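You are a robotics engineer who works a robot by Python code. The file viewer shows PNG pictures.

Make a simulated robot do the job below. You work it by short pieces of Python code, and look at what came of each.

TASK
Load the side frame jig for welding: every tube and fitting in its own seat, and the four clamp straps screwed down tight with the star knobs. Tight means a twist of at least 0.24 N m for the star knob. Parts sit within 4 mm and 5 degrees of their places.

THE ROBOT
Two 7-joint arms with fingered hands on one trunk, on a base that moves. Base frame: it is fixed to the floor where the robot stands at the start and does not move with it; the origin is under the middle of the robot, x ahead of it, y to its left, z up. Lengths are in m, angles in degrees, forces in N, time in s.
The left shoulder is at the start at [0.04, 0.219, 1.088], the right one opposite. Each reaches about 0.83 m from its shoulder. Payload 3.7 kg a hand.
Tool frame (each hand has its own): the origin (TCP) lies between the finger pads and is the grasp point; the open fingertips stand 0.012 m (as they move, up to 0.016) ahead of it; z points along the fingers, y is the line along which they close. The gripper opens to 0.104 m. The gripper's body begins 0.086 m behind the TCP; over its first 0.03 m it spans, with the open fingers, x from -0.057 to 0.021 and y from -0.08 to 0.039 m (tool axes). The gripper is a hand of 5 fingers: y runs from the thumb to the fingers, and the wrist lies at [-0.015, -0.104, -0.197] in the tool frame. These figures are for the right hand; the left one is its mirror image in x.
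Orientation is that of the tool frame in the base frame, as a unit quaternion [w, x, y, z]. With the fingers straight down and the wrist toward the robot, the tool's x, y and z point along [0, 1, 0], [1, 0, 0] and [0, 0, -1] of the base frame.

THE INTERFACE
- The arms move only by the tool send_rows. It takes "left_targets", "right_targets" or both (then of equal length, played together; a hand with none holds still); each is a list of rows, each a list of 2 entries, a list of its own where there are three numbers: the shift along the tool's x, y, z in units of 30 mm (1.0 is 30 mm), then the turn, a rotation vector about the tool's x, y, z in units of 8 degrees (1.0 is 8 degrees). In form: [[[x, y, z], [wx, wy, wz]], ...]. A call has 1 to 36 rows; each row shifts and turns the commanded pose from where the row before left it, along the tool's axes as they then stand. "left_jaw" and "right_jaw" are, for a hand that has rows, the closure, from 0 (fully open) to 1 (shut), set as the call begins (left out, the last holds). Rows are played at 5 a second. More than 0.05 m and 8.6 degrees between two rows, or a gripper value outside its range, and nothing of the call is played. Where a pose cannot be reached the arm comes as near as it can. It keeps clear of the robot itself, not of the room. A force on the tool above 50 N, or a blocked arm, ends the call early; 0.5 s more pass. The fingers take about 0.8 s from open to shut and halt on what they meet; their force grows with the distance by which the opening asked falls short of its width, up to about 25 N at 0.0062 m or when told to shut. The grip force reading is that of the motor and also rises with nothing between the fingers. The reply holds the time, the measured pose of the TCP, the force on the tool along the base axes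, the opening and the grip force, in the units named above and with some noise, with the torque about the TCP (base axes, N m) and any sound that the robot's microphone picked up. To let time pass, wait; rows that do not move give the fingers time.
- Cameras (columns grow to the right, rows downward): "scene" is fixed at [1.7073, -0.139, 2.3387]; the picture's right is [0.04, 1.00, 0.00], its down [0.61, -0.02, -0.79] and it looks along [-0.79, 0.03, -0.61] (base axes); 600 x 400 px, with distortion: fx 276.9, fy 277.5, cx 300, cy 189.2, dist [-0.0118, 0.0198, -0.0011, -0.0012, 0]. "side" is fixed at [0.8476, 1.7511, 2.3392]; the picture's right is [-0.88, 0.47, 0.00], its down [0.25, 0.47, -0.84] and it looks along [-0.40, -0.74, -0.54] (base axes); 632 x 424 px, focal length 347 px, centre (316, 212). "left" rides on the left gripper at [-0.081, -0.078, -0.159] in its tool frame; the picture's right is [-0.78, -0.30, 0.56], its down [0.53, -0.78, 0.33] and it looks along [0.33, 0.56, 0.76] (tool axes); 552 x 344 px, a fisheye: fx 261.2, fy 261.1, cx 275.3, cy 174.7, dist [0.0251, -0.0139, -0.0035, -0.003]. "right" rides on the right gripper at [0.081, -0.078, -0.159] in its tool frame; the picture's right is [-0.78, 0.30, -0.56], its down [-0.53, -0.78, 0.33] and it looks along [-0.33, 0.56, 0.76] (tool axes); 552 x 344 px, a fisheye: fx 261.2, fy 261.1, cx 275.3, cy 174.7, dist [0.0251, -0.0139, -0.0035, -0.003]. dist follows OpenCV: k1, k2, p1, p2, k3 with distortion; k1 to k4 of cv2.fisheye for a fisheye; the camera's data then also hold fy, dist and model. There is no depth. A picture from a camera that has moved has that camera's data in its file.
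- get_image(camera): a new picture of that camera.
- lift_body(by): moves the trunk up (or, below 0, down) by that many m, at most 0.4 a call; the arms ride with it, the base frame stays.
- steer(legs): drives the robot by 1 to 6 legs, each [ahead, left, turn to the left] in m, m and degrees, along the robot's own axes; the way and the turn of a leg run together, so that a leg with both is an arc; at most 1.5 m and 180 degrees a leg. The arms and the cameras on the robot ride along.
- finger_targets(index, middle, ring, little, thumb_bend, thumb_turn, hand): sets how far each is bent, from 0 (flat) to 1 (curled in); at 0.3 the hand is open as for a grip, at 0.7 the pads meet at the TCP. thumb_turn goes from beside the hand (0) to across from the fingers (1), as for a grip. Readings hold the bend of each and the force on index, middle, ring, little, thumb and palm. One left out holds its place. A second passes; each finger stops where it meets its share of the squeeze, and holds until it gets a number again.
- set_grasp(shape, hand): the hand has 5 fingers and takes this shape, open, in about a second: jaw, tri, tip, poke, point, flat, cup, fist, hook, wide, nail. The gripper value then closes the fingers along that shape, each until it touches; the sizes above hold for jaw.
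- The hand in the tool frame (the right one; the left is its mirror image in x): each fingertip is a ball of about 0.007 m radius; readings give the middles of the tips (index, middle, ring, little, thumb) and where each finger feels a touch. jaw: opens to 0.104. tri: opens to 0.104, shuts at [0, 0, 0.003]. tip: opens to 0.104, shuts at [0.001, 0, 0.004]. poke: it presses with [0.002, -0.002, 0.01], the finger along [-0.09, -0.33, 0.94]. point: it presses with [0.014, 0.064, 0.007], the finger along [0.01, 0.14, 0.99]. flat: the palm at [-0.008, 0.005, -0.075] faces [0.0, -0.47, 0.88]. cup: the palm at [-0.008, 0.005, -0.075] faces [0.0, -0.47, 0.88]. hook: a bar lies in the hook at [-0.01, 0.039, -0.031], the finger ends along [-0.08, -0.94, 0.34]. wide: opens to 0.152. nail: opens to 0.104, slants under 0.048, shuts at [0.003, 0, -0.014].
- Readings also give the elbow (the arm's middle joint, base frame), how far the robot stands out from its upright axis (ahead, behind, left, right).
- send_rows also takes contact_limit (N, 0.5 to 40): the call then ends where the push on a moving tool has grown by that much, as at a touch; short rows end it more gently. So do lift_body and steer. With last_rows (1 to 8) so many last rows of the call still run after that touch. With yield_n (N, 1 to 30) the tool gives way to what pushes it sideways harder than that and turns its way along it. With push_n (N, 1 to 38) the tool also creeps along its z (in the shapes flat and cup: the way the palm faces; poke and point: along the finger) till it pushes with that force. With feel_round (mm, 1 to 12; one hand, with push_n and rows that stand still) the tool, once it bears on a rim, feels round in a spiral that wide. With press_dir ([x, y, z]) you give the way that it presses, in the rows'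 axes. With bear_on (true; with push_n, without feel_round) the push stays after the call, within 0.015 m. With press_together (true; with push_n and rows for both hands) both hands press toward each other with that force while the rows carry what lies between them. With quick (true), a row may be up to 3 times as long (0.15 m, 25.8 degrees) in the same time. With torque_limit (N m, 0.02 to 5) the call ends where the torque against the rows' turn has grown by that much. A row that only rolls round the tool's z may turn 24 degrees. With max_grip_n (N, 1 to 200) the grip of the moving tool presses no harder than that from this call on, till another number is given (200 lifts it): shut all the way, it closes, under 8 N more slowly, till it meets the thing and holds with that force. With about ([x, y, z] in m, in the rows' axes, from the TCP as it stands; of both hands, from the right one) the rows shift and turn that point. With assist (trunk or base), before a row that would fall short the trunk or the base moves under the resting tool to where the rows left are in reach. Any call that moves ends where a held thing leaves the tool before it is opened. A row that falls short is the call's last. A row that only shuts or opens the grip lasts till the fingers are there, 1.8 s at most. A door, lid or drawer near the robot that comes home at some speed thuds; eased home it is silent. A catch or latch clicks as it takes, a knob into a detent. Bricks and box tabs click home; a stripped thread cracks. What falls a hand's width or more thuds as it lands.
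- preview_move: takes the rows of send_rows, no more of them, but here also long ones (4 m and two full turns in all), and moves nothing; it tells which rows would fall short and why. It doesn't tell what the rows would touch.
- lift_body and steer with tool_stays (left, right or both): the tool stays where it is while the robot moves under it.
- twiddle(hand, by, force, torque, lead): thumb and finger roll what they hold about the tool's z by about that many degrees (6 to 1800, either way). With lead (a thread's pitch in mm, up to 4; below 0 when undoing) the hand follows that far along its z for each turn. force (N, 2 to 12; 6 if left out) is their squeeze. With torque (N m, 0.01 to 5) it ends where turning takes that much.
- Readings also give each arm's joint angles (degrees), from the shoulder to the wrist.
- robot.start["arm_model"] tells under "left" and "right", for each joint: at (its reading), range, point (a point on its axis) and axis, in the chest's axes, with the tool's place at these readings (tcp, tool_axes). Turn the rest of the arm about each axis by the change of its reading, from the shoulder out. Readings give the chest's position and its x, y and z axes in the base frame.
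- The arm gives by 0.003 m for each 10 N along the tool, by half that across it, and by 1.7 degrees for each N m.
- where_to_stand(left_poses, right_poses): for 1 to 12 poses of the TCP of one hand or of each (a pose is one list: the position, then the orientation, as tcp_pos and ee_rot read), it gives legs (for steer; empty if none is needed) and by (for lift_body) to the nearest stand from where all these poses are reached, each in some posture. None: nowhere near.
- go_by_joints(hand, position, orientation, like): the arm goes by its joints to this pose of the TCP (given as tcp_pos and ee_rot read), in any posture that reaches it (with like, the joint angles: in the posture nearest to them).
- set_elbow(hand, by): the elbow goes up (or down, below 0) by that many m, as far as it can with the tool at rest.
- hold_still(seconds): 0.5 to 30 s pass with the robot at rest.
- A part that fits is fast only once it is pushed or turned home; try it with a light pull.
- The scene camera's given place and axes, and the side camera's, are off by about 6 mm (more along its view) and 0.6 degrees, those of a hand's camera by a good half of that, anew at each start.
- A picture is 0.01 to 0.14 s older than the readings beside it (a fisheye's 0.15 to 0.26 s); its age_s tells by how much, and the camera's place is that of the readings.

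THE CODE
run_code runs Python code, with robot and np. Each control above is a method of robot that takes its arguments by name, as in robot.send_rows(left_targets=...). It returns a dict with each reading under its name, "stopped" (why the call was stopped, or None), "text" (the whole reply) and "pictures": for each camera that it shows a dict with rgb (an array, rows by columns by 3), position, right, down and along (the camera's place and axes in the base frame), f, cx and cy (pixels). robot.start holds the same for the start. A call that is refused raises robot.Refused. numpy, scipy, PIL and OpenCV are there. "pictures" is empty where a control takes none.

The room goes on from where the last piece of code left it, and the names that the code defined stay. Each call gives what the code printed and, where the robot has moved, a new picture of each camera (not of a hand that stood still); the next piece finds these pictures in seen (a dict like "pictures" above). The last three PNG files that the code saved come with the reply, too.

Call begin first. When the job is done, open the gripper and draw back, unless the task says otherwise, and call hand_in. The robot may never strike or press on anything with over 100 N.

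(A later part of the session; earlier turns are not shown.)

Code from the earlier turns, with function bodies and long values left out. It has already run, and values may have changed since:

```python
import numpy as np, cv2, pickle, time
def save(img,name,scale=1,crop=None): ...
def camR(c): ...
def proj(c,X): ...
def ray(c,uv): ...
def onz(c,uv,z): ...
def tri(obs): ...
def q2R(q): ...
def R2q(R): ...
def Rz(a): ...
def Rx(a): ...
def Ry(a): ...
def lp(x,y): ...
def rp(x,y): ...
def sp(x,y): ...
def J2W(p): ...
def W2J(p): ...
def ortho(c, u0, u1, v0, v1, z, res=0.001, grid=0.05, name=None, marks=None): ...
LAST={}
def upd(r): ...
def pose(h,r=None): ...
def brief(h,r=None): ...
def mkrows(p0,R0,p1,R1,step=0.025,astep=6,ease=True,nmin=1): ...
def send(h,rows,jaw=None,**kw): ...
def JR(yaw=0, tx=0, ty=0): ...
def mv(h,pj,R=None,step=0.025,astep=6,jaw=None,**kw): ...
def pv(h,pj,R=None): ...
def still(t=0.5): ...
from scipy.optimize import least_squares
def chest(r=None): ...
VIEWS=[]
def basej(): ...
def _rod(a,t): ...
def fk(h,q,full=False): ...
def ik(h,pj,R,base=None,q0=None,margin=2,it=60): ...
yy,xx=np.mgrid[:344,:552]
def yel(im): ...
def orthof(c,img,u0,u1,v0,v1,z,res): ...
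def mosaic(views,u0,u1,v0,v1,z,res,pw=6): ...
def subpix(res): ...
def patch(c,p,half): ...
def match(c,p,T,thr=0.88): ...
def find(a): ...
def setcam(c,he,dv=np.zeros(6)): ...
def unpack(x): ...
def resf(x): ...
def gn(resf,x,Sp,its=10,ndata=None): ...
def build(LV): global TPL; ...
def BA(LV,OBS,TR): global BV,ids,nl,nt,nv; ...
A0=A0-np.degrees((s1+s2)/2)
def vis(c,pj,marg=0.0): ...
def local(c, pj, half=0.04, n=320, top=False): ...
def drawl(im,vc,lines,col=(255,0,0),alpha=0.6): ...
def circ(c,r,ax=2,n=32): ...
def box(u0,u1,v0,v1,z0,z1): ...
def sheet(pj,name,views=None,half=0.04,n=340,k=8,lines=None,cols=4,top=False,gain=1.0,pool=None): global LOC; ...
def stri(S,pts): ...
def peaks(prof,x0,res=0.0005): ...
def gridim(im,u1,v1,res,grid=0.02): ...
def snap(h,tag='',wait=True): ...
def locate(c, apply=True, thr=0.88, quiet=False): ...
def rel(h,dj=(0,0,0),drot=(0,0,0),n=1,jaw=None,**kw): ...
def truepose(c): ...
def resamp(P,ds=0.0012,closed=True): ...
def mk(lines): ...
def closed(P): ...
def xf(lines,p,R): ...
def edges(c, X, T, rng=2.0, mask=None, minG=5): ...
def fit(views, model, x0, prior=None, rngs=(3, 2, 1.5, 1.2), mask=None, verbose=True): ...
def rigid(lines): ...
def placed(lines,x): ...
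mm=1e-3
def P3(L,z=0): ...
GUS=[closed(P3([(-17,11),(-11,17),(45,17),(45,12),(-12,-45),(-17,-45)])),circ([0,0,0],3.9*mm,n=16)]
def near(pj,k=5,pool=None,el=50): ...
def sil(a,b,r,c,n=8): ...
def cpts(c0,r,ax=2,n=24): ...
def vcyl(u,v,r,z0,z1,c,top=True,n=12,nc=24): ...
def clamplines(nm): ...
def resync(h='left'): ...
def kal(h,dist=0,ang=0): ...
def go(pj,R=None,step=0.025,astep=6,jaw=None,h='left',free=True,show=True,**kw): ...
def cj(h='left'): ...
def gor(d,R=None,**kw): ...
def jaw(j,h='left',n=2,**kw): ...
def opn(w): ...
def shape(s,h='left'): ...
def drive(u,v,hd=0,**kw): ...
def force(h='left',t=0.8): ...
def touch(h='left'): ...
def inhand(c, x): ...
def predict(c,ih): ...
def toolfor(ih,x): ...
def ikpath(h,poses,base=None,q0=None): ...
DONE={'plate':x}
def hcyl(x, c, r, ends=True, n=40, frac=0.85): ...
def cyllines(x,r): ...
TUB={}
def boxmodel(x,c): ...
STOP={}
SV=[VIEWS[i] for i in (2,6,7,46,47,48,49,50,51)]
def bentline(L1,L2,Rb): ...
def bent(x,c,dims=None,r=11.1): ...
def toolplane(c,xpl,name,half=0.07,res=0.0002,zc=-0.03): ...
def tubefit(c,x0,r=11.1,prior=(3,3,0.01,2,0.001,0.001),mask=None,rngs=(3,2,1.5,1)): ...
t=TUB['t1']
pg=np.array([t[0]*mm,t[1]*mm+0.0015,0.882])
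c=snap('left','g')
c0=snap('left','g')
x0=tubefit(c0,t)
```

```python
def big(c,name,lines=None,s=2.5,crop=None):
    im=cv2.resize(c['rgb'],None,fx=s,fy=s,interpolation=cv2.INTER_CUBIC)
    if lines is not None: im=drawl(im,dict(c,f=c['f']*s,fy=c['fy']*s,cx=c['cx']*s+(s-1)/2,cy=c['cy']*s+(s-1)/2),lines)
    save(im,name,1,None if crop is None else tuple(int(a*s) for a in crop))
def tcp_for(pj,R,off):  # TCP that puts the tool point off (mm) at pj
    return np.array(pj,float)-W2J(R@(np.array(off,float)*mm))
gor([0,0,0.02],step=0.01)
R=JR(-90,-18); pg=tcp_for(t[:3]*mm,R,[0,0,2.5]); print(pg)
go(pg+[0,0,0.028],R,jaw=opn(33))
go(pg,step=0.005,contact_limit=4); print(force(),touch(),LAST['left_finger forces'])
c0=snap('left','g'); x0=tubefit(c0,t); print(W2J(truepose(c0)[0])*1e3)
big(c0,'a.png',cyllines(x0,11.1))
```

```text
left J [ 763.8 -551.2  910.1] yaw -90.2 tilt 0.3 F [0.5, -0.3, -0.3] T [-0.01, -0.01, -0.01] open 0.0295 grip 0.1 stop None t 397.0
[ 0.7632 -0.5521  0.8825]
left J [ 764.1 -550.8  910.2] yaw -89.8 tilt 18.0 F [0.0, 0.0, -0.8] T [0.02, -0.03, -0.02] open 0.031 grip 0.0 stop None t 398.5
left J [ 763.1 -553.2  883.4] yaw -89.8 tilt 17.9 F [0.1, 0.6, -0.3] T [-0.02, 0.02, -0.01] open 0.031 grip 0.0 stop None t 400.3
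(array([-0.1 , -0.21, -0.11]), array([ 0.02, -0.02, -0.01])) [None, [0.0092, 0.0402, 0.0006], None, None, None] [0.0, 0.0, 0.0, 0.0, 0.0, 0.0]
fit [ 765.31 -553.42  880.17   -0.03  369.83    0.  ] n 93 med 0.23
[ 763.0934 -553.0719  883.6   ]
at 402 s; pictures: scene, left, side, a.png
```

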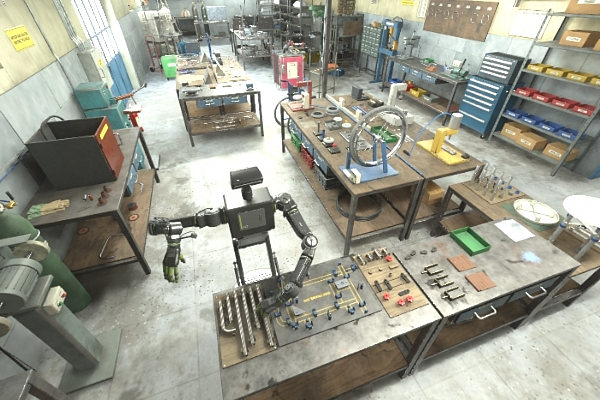

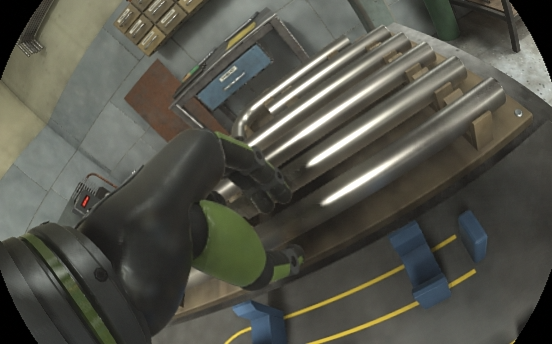

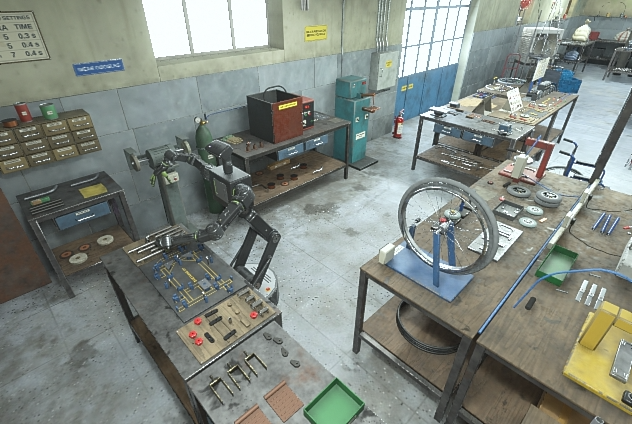

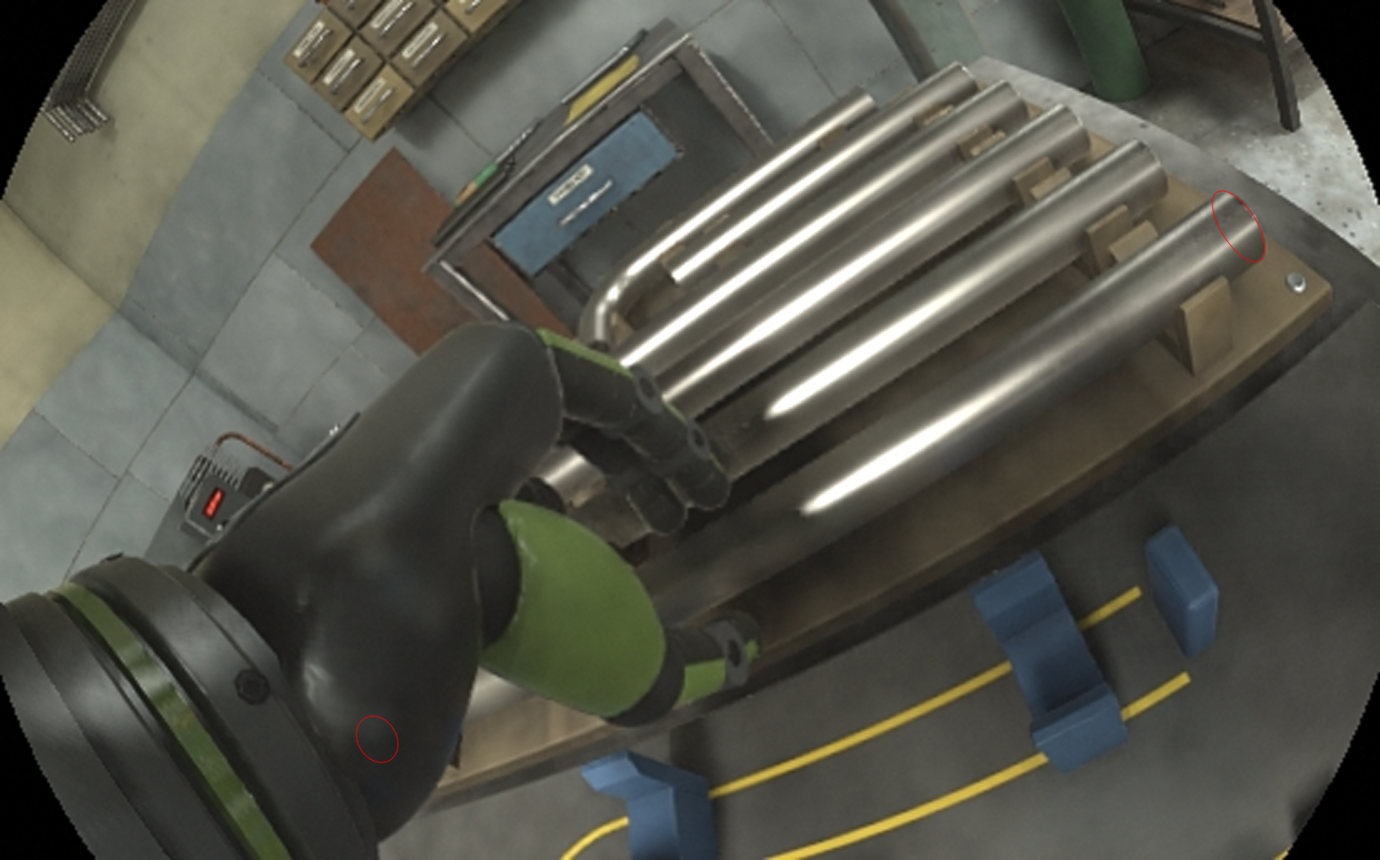

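```python
jaw(opn(27)); gor([0,0.0005,-0.0012],step=0.002,contact_limit=4)
r=jaw(1.0,max_grip_n=200); print(touch(),force())
c1=snap('left','g'); x1=tubefit(c1,t); ih=inhand(c1,x1[:4]); print(ih)
gor([0,0,0.015],step=0.004); print(force(),touch(),LAST['left_finger forces'])
gor([0,0,0.07],step=0.015); print(force(),touch(),LAST['left_finger forces'])
c=snap('left','g'); xp=predict(c,ih); print(xp)
big(c,'a.png',cyllines([*xp[:4],370,-xp[5]],11.1))
```

```text
open 0.0265 grip 0.1 ff [0.1, 0.1, 0.0, 0.0, 0.0, 0.0] F [-0.1, -0.6, 0.0] tips [[-8.6, 20.6, 4.0], [9.1, 19.7, 4.5], [25.2, -6.3, -55.9], [35.4, -8.5, -61.9], [-0.3, -21.3, 3.4]]
left J [ 764.  -553.6  882.1] yaw -89.8 tilt 17.9 F [0.6, 0.0, 0.6] T [-0.01, -0.02, 0.01] open 0.0265 grip 0.1 stop None t 403.0
open 0.0139 grip 24.9 ff [12.4, 11.1, 0.0, 0.1, 24.6, 0.0] F [0.2, -0.2, -0.3] tips [[-9.4, 13.8, 4.1], [8.6, 14.9, 3.4], [25.0, -7.0, -63.3], [35.9, -6.9, -68.2], [-0.1, -16.2, 2.8]]
[[-0.009, 0.0098, 0.0028], [0.0084, 0.0111, 0.0017], None, None, [0.0, -0.0112, 0.0027]] (array([ 0.4 ,  0.4 , -0.08]), array([0., 0., 0.]))
fit [ 764.08 -552.86  880.17   -0.18  369.83    0.  ] n 89 med 0.24
(array([ 0.0012, -0.0008,  0.0009]), array([[ 1.    ,  0.0052, -0.0036],
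       [ 0.0061, -0.9517,  0.3071],
       [-0.0018, -0.3071, -0.9517]]))
left J [ 765.4 -552.4  897. ] yaw -89.8 tilt 17.9 F [0.7, -0.8, -2.2] T [-0.02, 0.03, 0.0] open 0.0141 grip 24.7 stop None t 408.2
(array([-0.14, -0.14, -2.76]), array([ 0.01,  0.01, -0.02])) [[-0.0071, 0.0117, 0.0033], [0.0089, 0.0105, 0.0014], None, None, [0.0004, -0.011, 0.0014]] [13.5, 10.3, 0.0, 0.1, 25.0, 0.1]
left J [ 762.3 -553.2  967.2] yaw -89.8 tilt 17.9 F [0.1, 0.0, -2.4] T [0.02, -0.02, -0.01] open 0.0142 grip 24.7 stop None t 410.7
(array([-0.04,  0.54, -2.71]), array([-0.01, -0.02,  0.  ])) [[-0.0069, 0.011, 0.0024], [0.0093, 0.0103, 0.0018], None, None, [0.0003, -0.0107, 0.0018]] [12.8, 10.8, 0.1, 0.0, 24.6, 0.0]
[ 764.5508 -552.6831  966.3667   -0.1793    0.        0.    ]
at 412 s; pictures: scene, left, side, a.png
```

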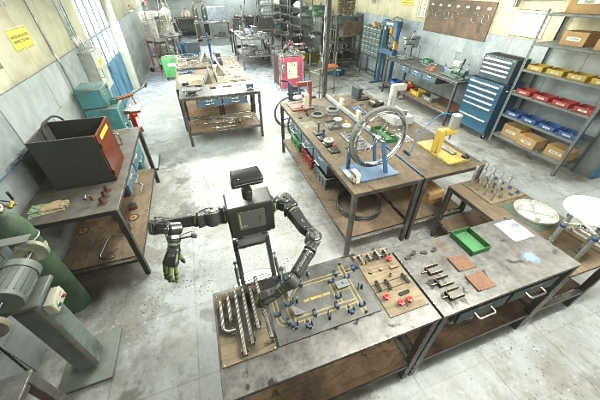

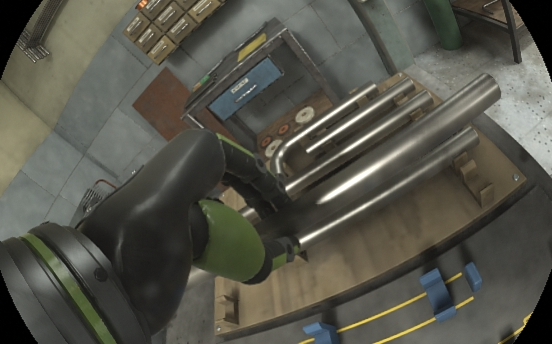

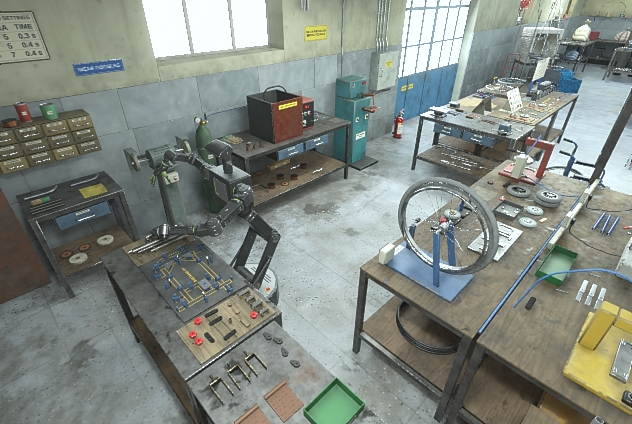

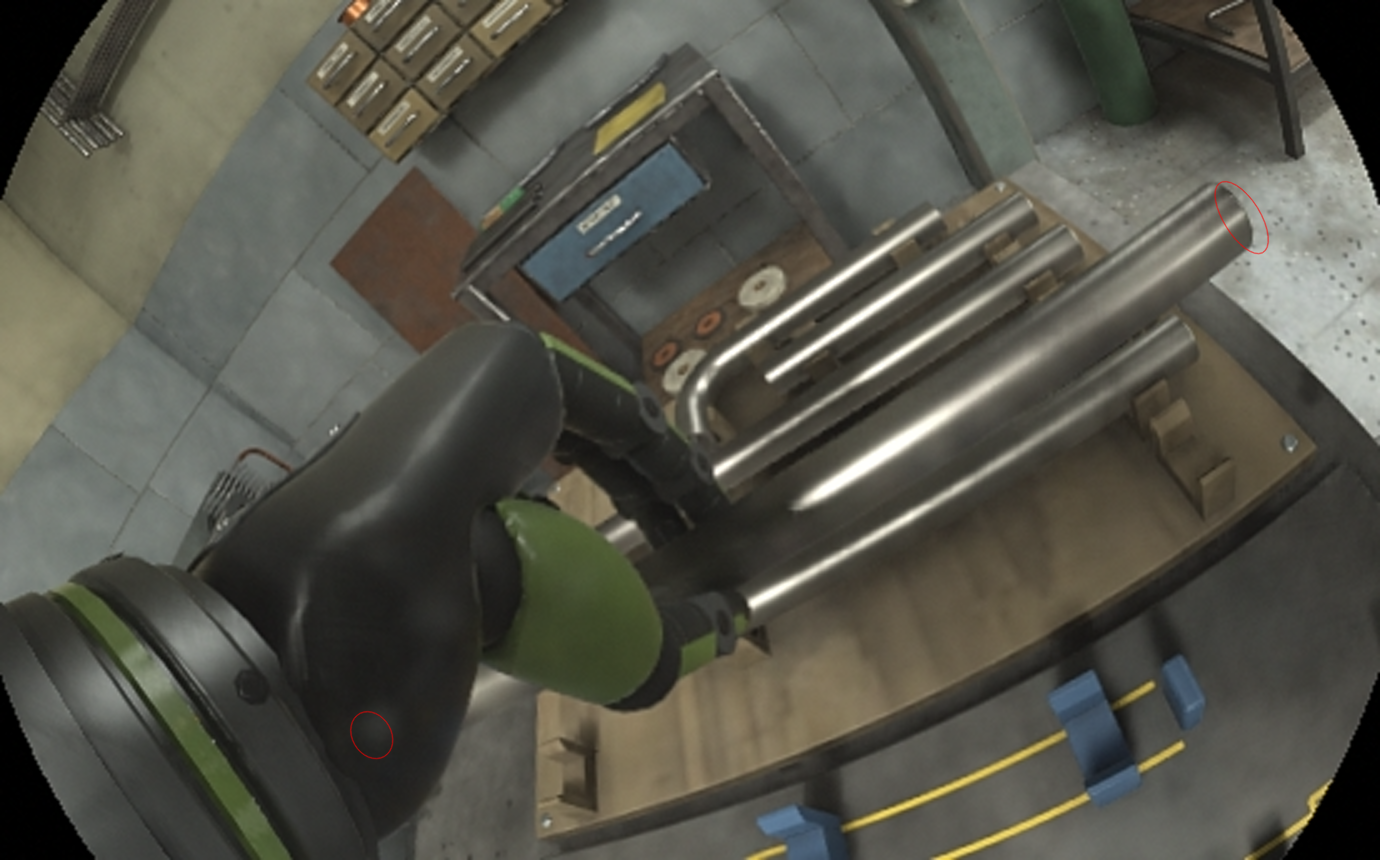

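```python
HMg=np.zeros((344,552),np.uint8)
cv2.fillPoly(HMg,[np.array([(0,344),(0,232),(72,220),(140,158),(185,122),(225,128),(262,145),(290,175),(300,200),(285,222),(305,235),(305,262),(275,280),(255,290),(194,272),(190,305),(155,344)])],255); HMg[np.hypot(xx-275.3,yy-174.7)>280]=255
def tube_ih(c,L,y0,r=11.1,prior=(1,0.5,0.7,5,5),rngs=(8,5,3,2,1.5,1),n=120):
    # y: axial offset of the centre, y, z at the pinch, turn about tool z, about tool y
    tp,tR=truepose(c); Rj=Rz(A0).T@tR; pj=W2J(tp)
    def tox(y):
        a=(Rz(y[3])@Ry(y[4]))[:,0]; ce=np.array([0,y[1],y[2]])+a*y[0]
        aj=Rj@a; cj_=pj*1e3+Rj@ce
        return [*cj_,np.degrees(np.arctan2(aj[1],aj[0])),L,np.degrees(np.arcsin(aj[2]))]
    y=fit([c],lambda y,c:hcyl(tox(y),c,r,n=n),y0,prior=list(prior),rngs=rngs,mask=HMg)
    return y,tox(y)
def tube_tool(y,centre,yaw,roll=0):
    # tool pose that lays the tube level with its centre at centre (mm), tool y along yaw
    Q=Rz(y[3])@Ry(y[4]); R=JR(yaw,roll)@Q.T; ce=np.array([0,y[1],y[2]])+Q[:,0]*y[0]
    return np.array(centre)*mm-W2J(R@ce*mm),R
y,xx_=tube_ih(c,370,[1,0,1.5,0,2]); print(np.round(xx_,1))
go([0.72,-0.42,0.975],JR(-50,-10),step=0.02,astep=4)
p,R=tube_tool(y,[653.45,-211.25,925],0)
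go([p[0],p[1],0.975],R,step=0.02,astep=4); go(p,R,step=0.012)
c=snap('left','g'); locate(c); print(touch())
y,xx_=tube_ih(c,370,y); print(np.round(xx_,1))
big(c,'a.png',cyllines(xx_,11.1)+[[p] for p in hcyl(xx_,c,11.1)[0]])
```

```text
fit [-9.12 -2.71 -2.16 -3.62  6.78] n 130 med 0.29
[ 754.3 -550.8  967.9    5.6  370.     5.1]
left J [ 720.3 -419.9  973.7] yaw -49.9 tilt 9.9 F [-0.2, 0.0, -3.1] T [0.01, 0.04, 0.01] open 0.0141 grip 24.2 stop None t 415.1
left J [ 656.4 -203.6  975.1] yaw -3.6 tilt 6.9 F [-0.3, 0.6, -2.9] T [0.02, 0.02, 0.0] open 0.0137 grip 25.2 stop None t 418.9
left J [ 656.1 -202.1  922.5] yaw -3.6 tilt 6.7 F [-0.1, -0.3, -2.3] T [0.03, 0.05, 0.02] open 0.0137 grip 25.0 stop None t 420.6
n 7 tcp err J mm [ 0.29  0.35 -0.56] rot [ 0.01  0.   -0.01] res 0.03
[[-0.0084, 0.0104, 0.003], [0.0086, 0.0102, 0.0023], None, None, [0.0001, -0.0121, 0.0019]]
fit [-6.69  0.28  0.83 -0.43  3.43] n 144 med 0.2
[ 656.2 -208.7  921.9   86.8  370.    -3.5]
at 421 s; pictures: scene, left, side, a.png
```

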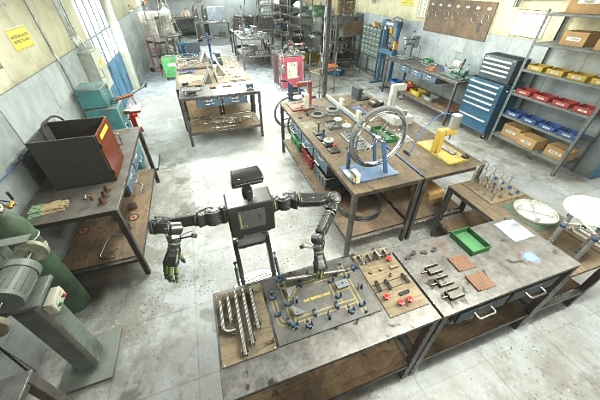

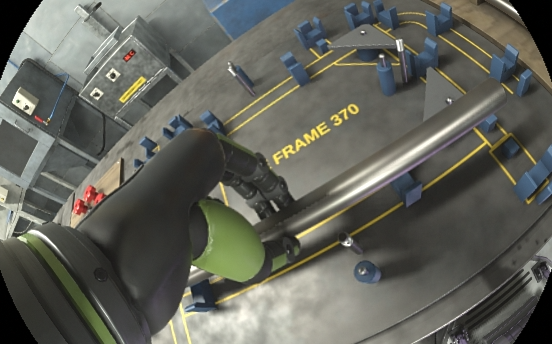

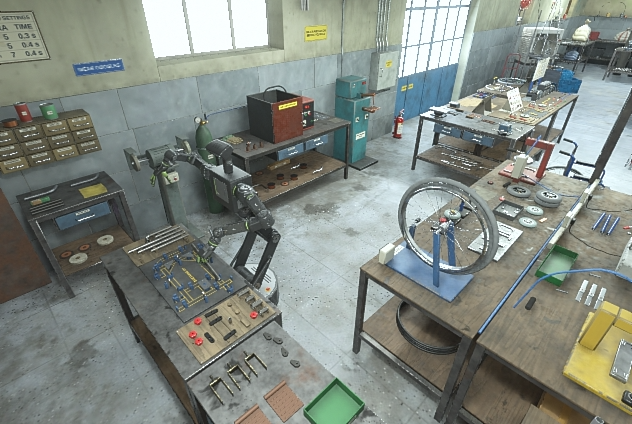

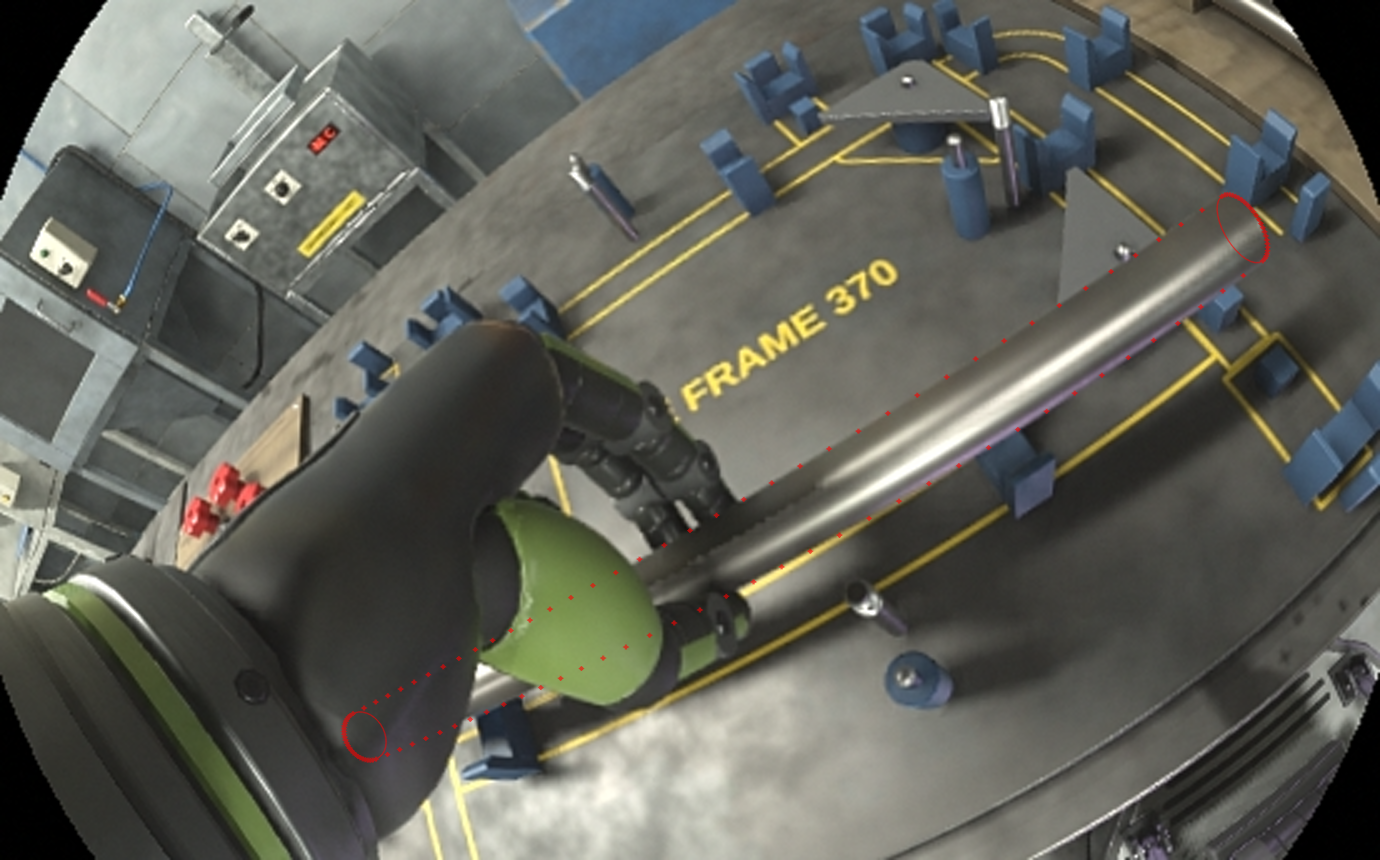

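```python
def fit(views,model,x0,prior=None,rngs=(3,2,1.5,1.2),mask=None,verbose=True,xs=None):
    x0=np.array(x0,float); x=x0.copy() if xs is None else np.array(xs,float)
    for rng in rngs:
        E=[edges(c,*model(x,c),rng=rng,mask=mask) for c in views]; sc=max(0.4,rng*0.3)
        def d(x): return np.concatenate([((proj(c,J2W(model(x,c)[0][ok]))-e[ok])*n[ok]).sum(1) for c,(ok,e,n) in zip(views,E)])
        def f(x):
            r=d(x); r=np.sign(r)*sc*np.sqrt(np.log1p((r/sc)**2))
            # edge errors are correlated: count the data as about 12 points a view of 0.3 px
            r=r/0.3*np.sqrt(min(1,12*len(views)/max(len(r),1)))
            return r if prior is None else np.concatenate([r,(x-x0)/np.array(prior)])
        x=least_squares(f,x).x
    if verbose: print('fit',np.round(x,2),'n',len(d(x)),'med',np.round(np.median(np.abs(d(x))),2))
    return x
def tube_ih(c,L,y0,r=11.1,prior=(0.7,0.6,0.7,5,5),rngs=(8,5,3,2,1.5,1),n=120,ys=None):
    tp,tR=truepose(c); Rj=Rz(A0).T@tR; pj=W2J(tp)
    def tox(y):
        a=(Rz(y[3])@Ry(y[4]))[:,0]; ce=np.array([0,y[1],y[2]])+a*y[0]
        aj=Rj@a; cj_=pj*1e3+Rj@ce
        return [*cj_,np.degrees(np.arctan2(aj[1],aj[0])),L,np.degrees(np.arcsin(aj[2]))]
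    y=fit([c],lambda y,c:hcyl(tox(y),c,r,n=n),y0,prior=list(prior),rngs=rngs,mask=HMg,xs=ys)
    return y,tox(y)
for cc in (VIEWS[-3],VIEWS[-2],c):
    y,xx_=tube_ih(cc,370,[1,-0.3,1.8,0,0]); print(np.round(xx_,1))
    y,xx_=tube_ih(cc,370,[1,-0.3,1.8,0,0],ys=[1,-0.3,1.8,0,2]); print(np.round(xx_,1))
big(c,'a.png',cyllines(xx_,11.1)+[[p] for p in hcyl(xx_,c,11.1)[0]])
```

```text
fit [0.88 0.07 1.78 1.04 0.5 ] n 103 med 0.39
[ 763.8 -554.   879.6   -0.7  370.     0.6]
fit [0.94 0.06 1.77 1.06 0.5 ] n 100 med 0.36
[ 763.8 -553.9  879.6   -0.7  370.     0.6]
fit [ 0.99 -0.35  1.9  -0.74  1.64] n 109 med 0.33
[ 764.4 -553.4  965.6    1.3  370.     1.1]
fit [ 1.01 -0.33  1.91 -0.74  1.66] n 107 med 0.31
[ 764.4 -553.4  965.6    1.3  370.     1.1]
fit [0.48 0.38 1.6  0.89 0.19] n 130 med 0.42
[ 656.7 -201.7  920.7   85.4  370.    -6.7]
fit [0.48 0.38 1.6  0.89 0.19] n 130 med 0.42
[ 656.7 -201.7  920.7   85.4  370.    -6.7]
at 421 s; pictures: a.png
```

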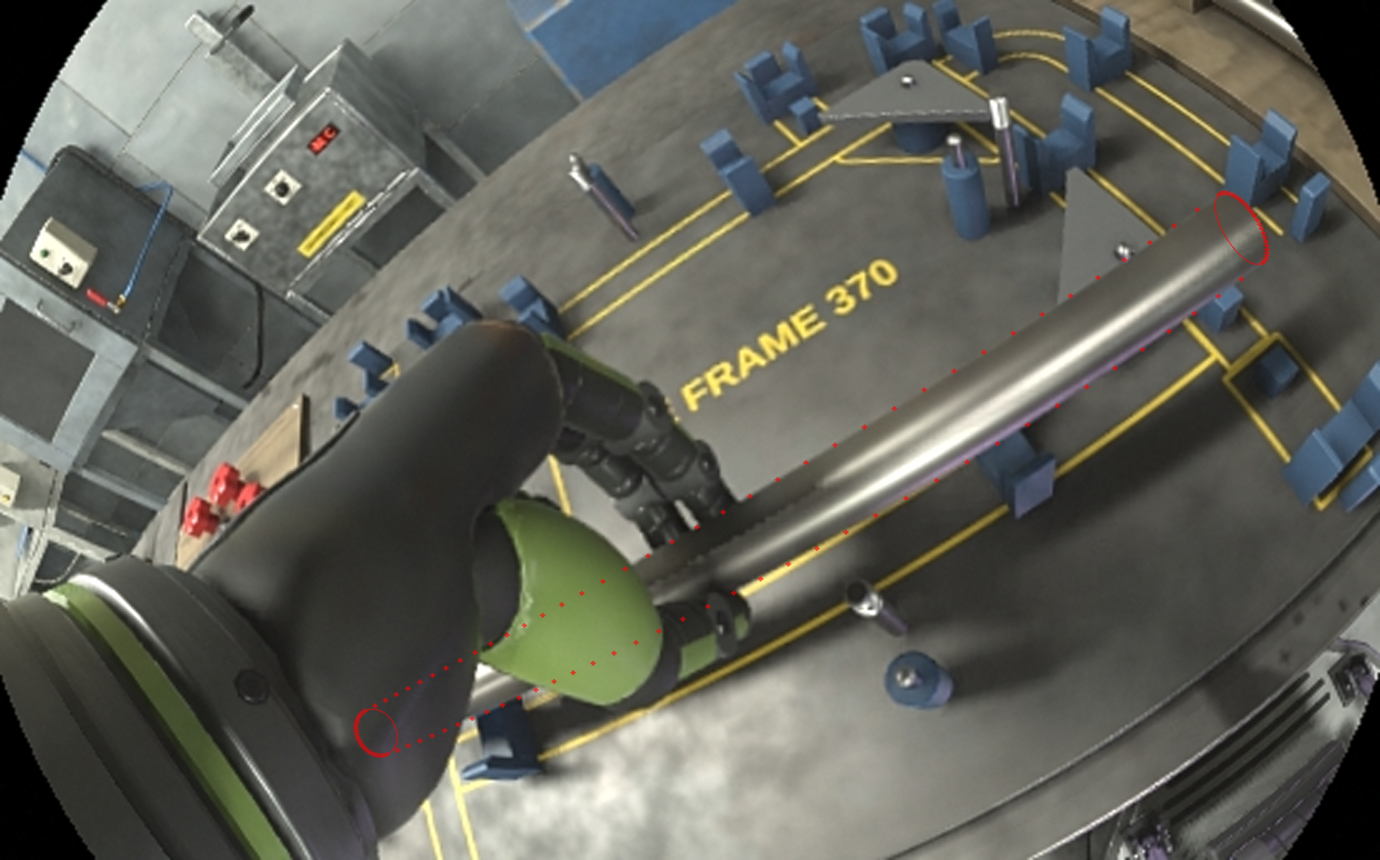

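```python
print(force())
gor([0,0,0.015],step=0.008)
p,R=tube_tool([1,0,1.8,0,0.5],[653.45,-211.25,925],0); go(p,R,astep=2,step=0.008)
c=snap('left','g'); locate(c); print(touch(),force())
y,xx_=tube_ih(c,370,[1,-0.3,1.8,0,0.5]); print(np.round(xx_,1))
big(c,'a.png',cyllines(xx_,11.1)+[[p] for p in hcyl(xx_,c,11.1)[0]])
sc=robot.get_image(camera='scene')['pictures']['scene']; save(sc['rgb'],'b.png',8,(260,250,380,340))
```

```text
(array([-0.06, -0.01, -2.83]), array([ 0.  ,  0.01, -0.01]))
left J [ 658.6 -201.3  937.8] yaw -3.6 tilt 6.9 F [-0.3, 0.5, -2.7] T [-0.01, 0.01, -0.01] open 0.0134 grip 24.7 stop None t 422.7
left J [ 653.7 -214.   926.3] yaw -0.2 tilt 0.6 F [0.0, 0.1, -3.3] T [0.04, -0.01, 0.02] open 0.0134 grip 25.2 stop None t 424.4
n 7 tcp err J mm [ 0.62 -0.62  0.2 ] rot [ 0.   -0.03 -0.04] res 0.03
[[-0.009, 0.0096, 0.0024], [0.0095, 0.0098, 0.0025], None, None, [0.0003, -0.0126, 0.0021]] (array([ 0.01,  0.01, -3.13]), array([0.  , 0.01, 0.  ]))
fit [0.51 0.01 1.89 0.14 1.06] n 139 med 0.26
[ 654.4 -214.2  924.2   89.6  370.     0.8]
at 426 s; pictures: scene, left, side, a.png, b.png
```

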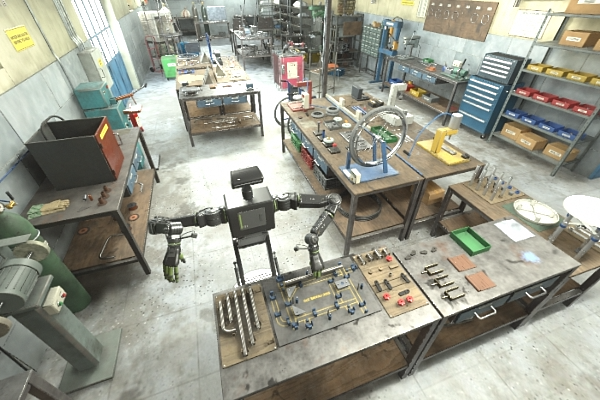

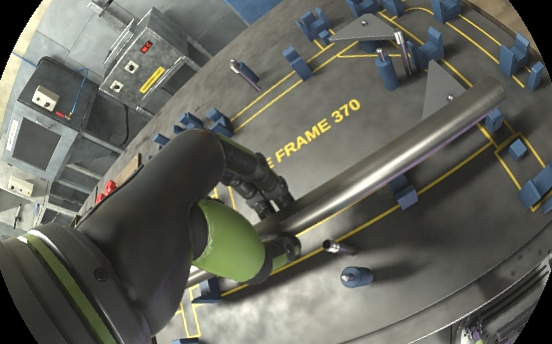

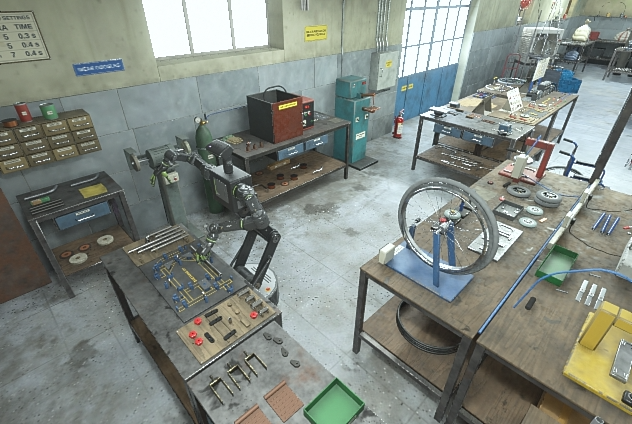

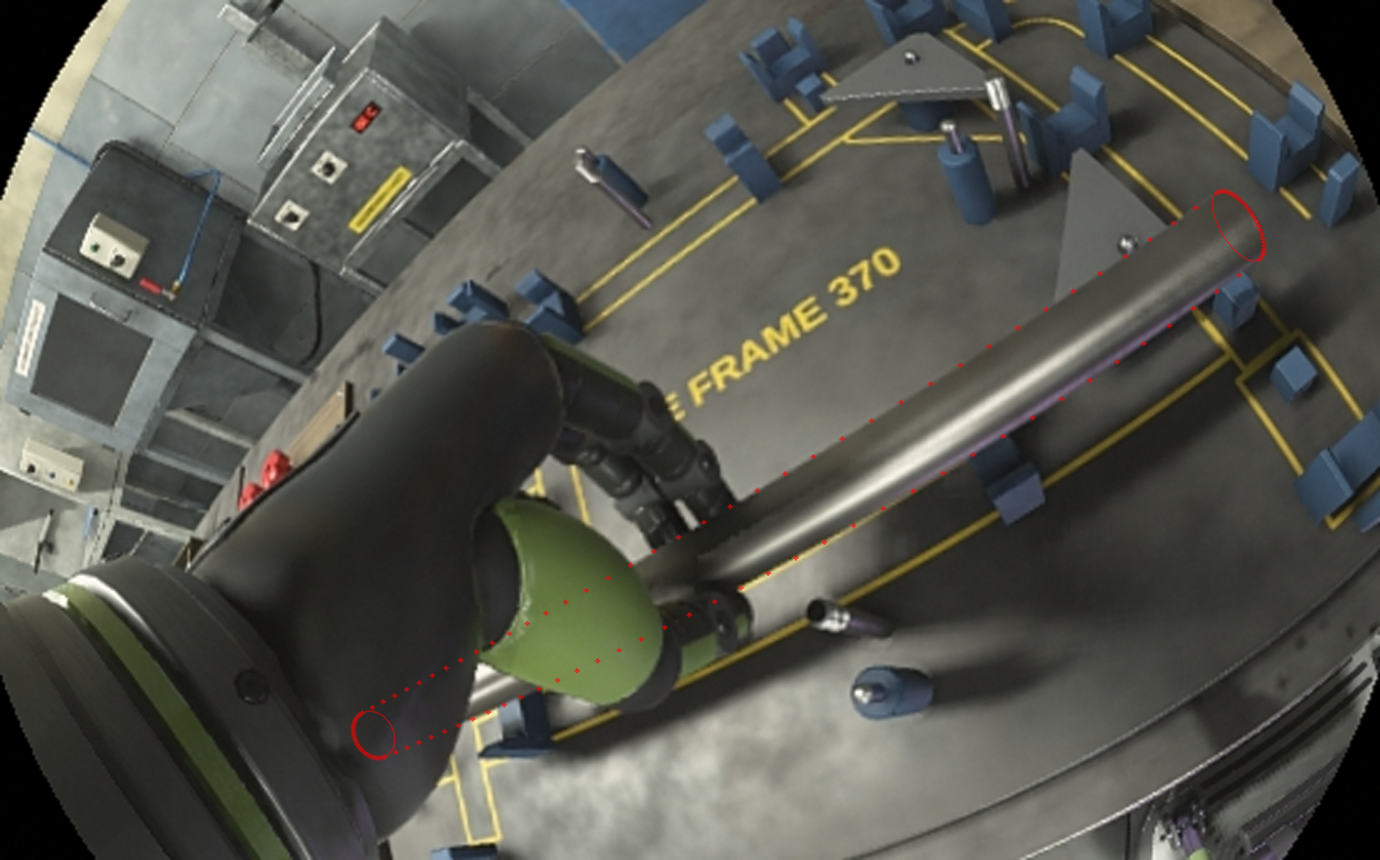

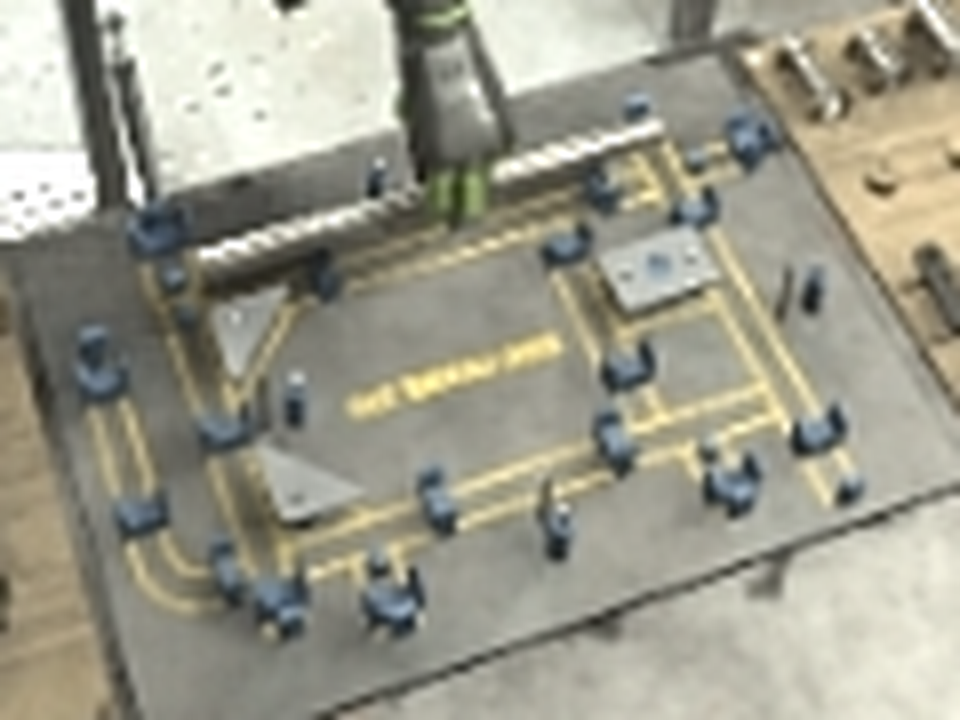

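```python
p,R=tube_tool([0.6,-0.6,1.9,0.1,0.9],[653.45,-210.8,889.9],0)
go(p+[0,0,0.016],R,step=0.006,astep=1,contact_limit=4)
go(p+[0,0,-0.002],step=0.003,contact_limit=5,free=False); print(force(),touch())
c=snap('left','g'); locate(c); print(W2J(truepose(c)[0])*1e3)
x=tubefit(c,[653.45,-211.25,889.9,90,370,0],mask=HMg)
big(c,'a.png',cyllines(x,11.1)+[[p] for p in hcyl(x,c,11.1)[0]])
```

```text
left J [ 654.3 -211.7  908.9] yaw 0.4 tilt 1.1 F [0.1, 0.5, -2.9] T [0.0, 0.0, -0.01] open 0.0131 grip 24.8 stop None t 427.2
left J [ 654.1 -211.8  891. ] yaw 0.1 tilt 1.0 F [-0.5, 0.6, -0.9] T [0.0, -0.01, 0.11] open 0.0128 grip 24.8 stop None t 429.2
(array([ 0.44, -0.2 , -1.82]), array([0.02, 0.04, 0.1 ])) [[-0.0088, 0.0103, 0.003], [0.0083, 0.0099, 0.0026], None, None, [-0.0003, -0.0106, 0.0017]]
n 4 tcp err J mm [0.23 0.52 0.41] rot [ 0.01 -0.01  0.03] res 0.04
[ 654.233  -211.3058  891.4071]
fit [ 654.1  -212.03  889.9    89.81  370.      0.  ] n 95 med 0.28
at 430 s; pictures: scene, left, side, a.png
```

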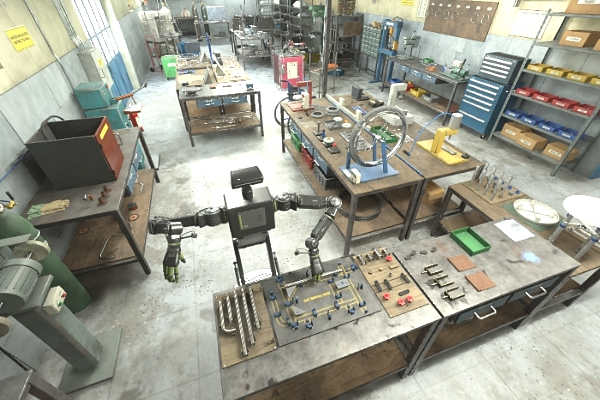

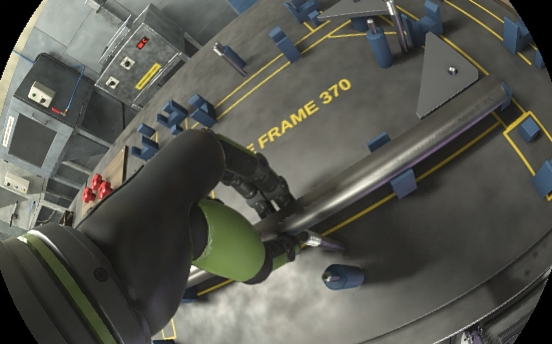

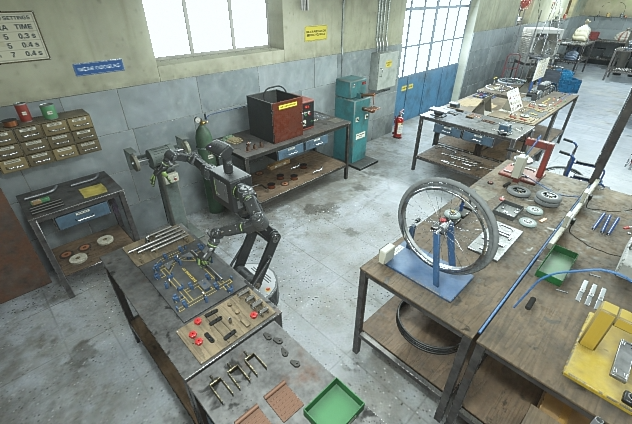

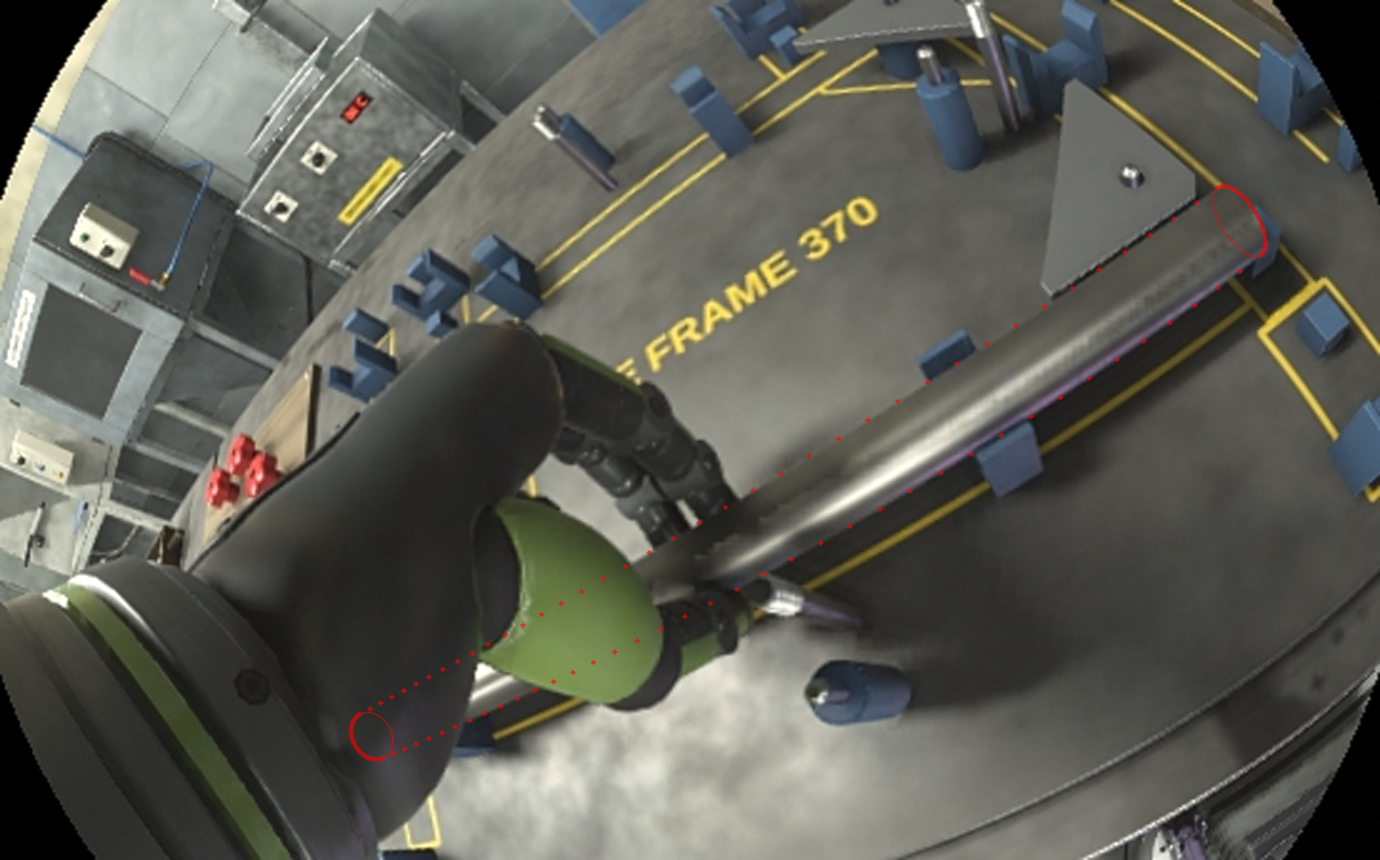

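```python
gor([-0.0003,0.0005,-0.0015],step=0.002,contact_limit=5,free=False); print(force())
jaw(opn(31)); gor([0,0,0.03],step=0.01); gor([0,0,0.04])
def look(pj,R,tag='k'):
    go(pj,R,show=False); c=snap('left',tag); locate(c); return c
ca=look([0.68,-0.28,0.97],JR(0)); cb=look([0.70,-0.02,0.97],JR(0))
x=fit([ca,cb],lambda x,c:hcyl(x,c,11.1,n=80),[653.45,-211.25,889.9,90,370,0],prior=[3,3,2,1,0.001,0.3],rngs=(3,2,1.5,1)); DONE['D']=x
S1=sheet([0.665,-0.385,0.89],'a.png',views=[ca],half=0.06,n=600,lines=cyllines(x,11.1)+placed(GUS,DONE['G1']))
S1=sheet([0.655,-0.03,0.89],'b.png',views=[cb],half=0.06,n=600,lines=cyllines(x,11.1))
```

```text
left J [ 653.9 -211.8  890.8] yaw -0.1 tilt 0.9 F [2.3, 0.2, 0.5] T [-0.02, -0.05, 0.05] open 0.0128 grip 25.1 stop None t 430.8
(array([ 2.06, -0.17,  1.11]), array([0.01, 0.01, 0.07]))
open 0.0306 grip 0.1 ff [0.1, 0.0, 0.1, 0.0, 0.0, 0.1] F [0.1, 0.2, 0.2] tips [[-8.1, 21.9, 3.7], [8.8, 22.6, 4.1], [25.2, -8.1, -56.3], [35.9, -7.1, -61.7], [-1.1, -24.2, 3.0]]
left J [ 653.4 -212.3  917.1] yaw -0.1 tilt 1.0 F [-1.5, 0.5, 0.3] T [0.02, 0.03, 0.01] open 0.0306 grip 0.0 stop None t 435.5
left J [ 653.7 -212.1  957.7] yaw -0.1 tilt 0.9 F [-0.6, -0.5, -0.8] T [-0.01, 0.03, -0.01] open 0.0305 grip 0.0 stop None t 436.4
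n 6 tcp err J mm [ 0.59 -0.48 -0.17] rot [-0.01 -0.01  0.01] res 0.05
n 17 tcp err J mm [ 0.26  0.47 -0.44] rot [ 0.05 -0.02  0.01] res 0.06
fit [ 653.97 -211.93  889.68   89.97  370.     -0.07] n 263 med 0.21
at 443 s; pictures: scene, left, side, a.png, b.png
```

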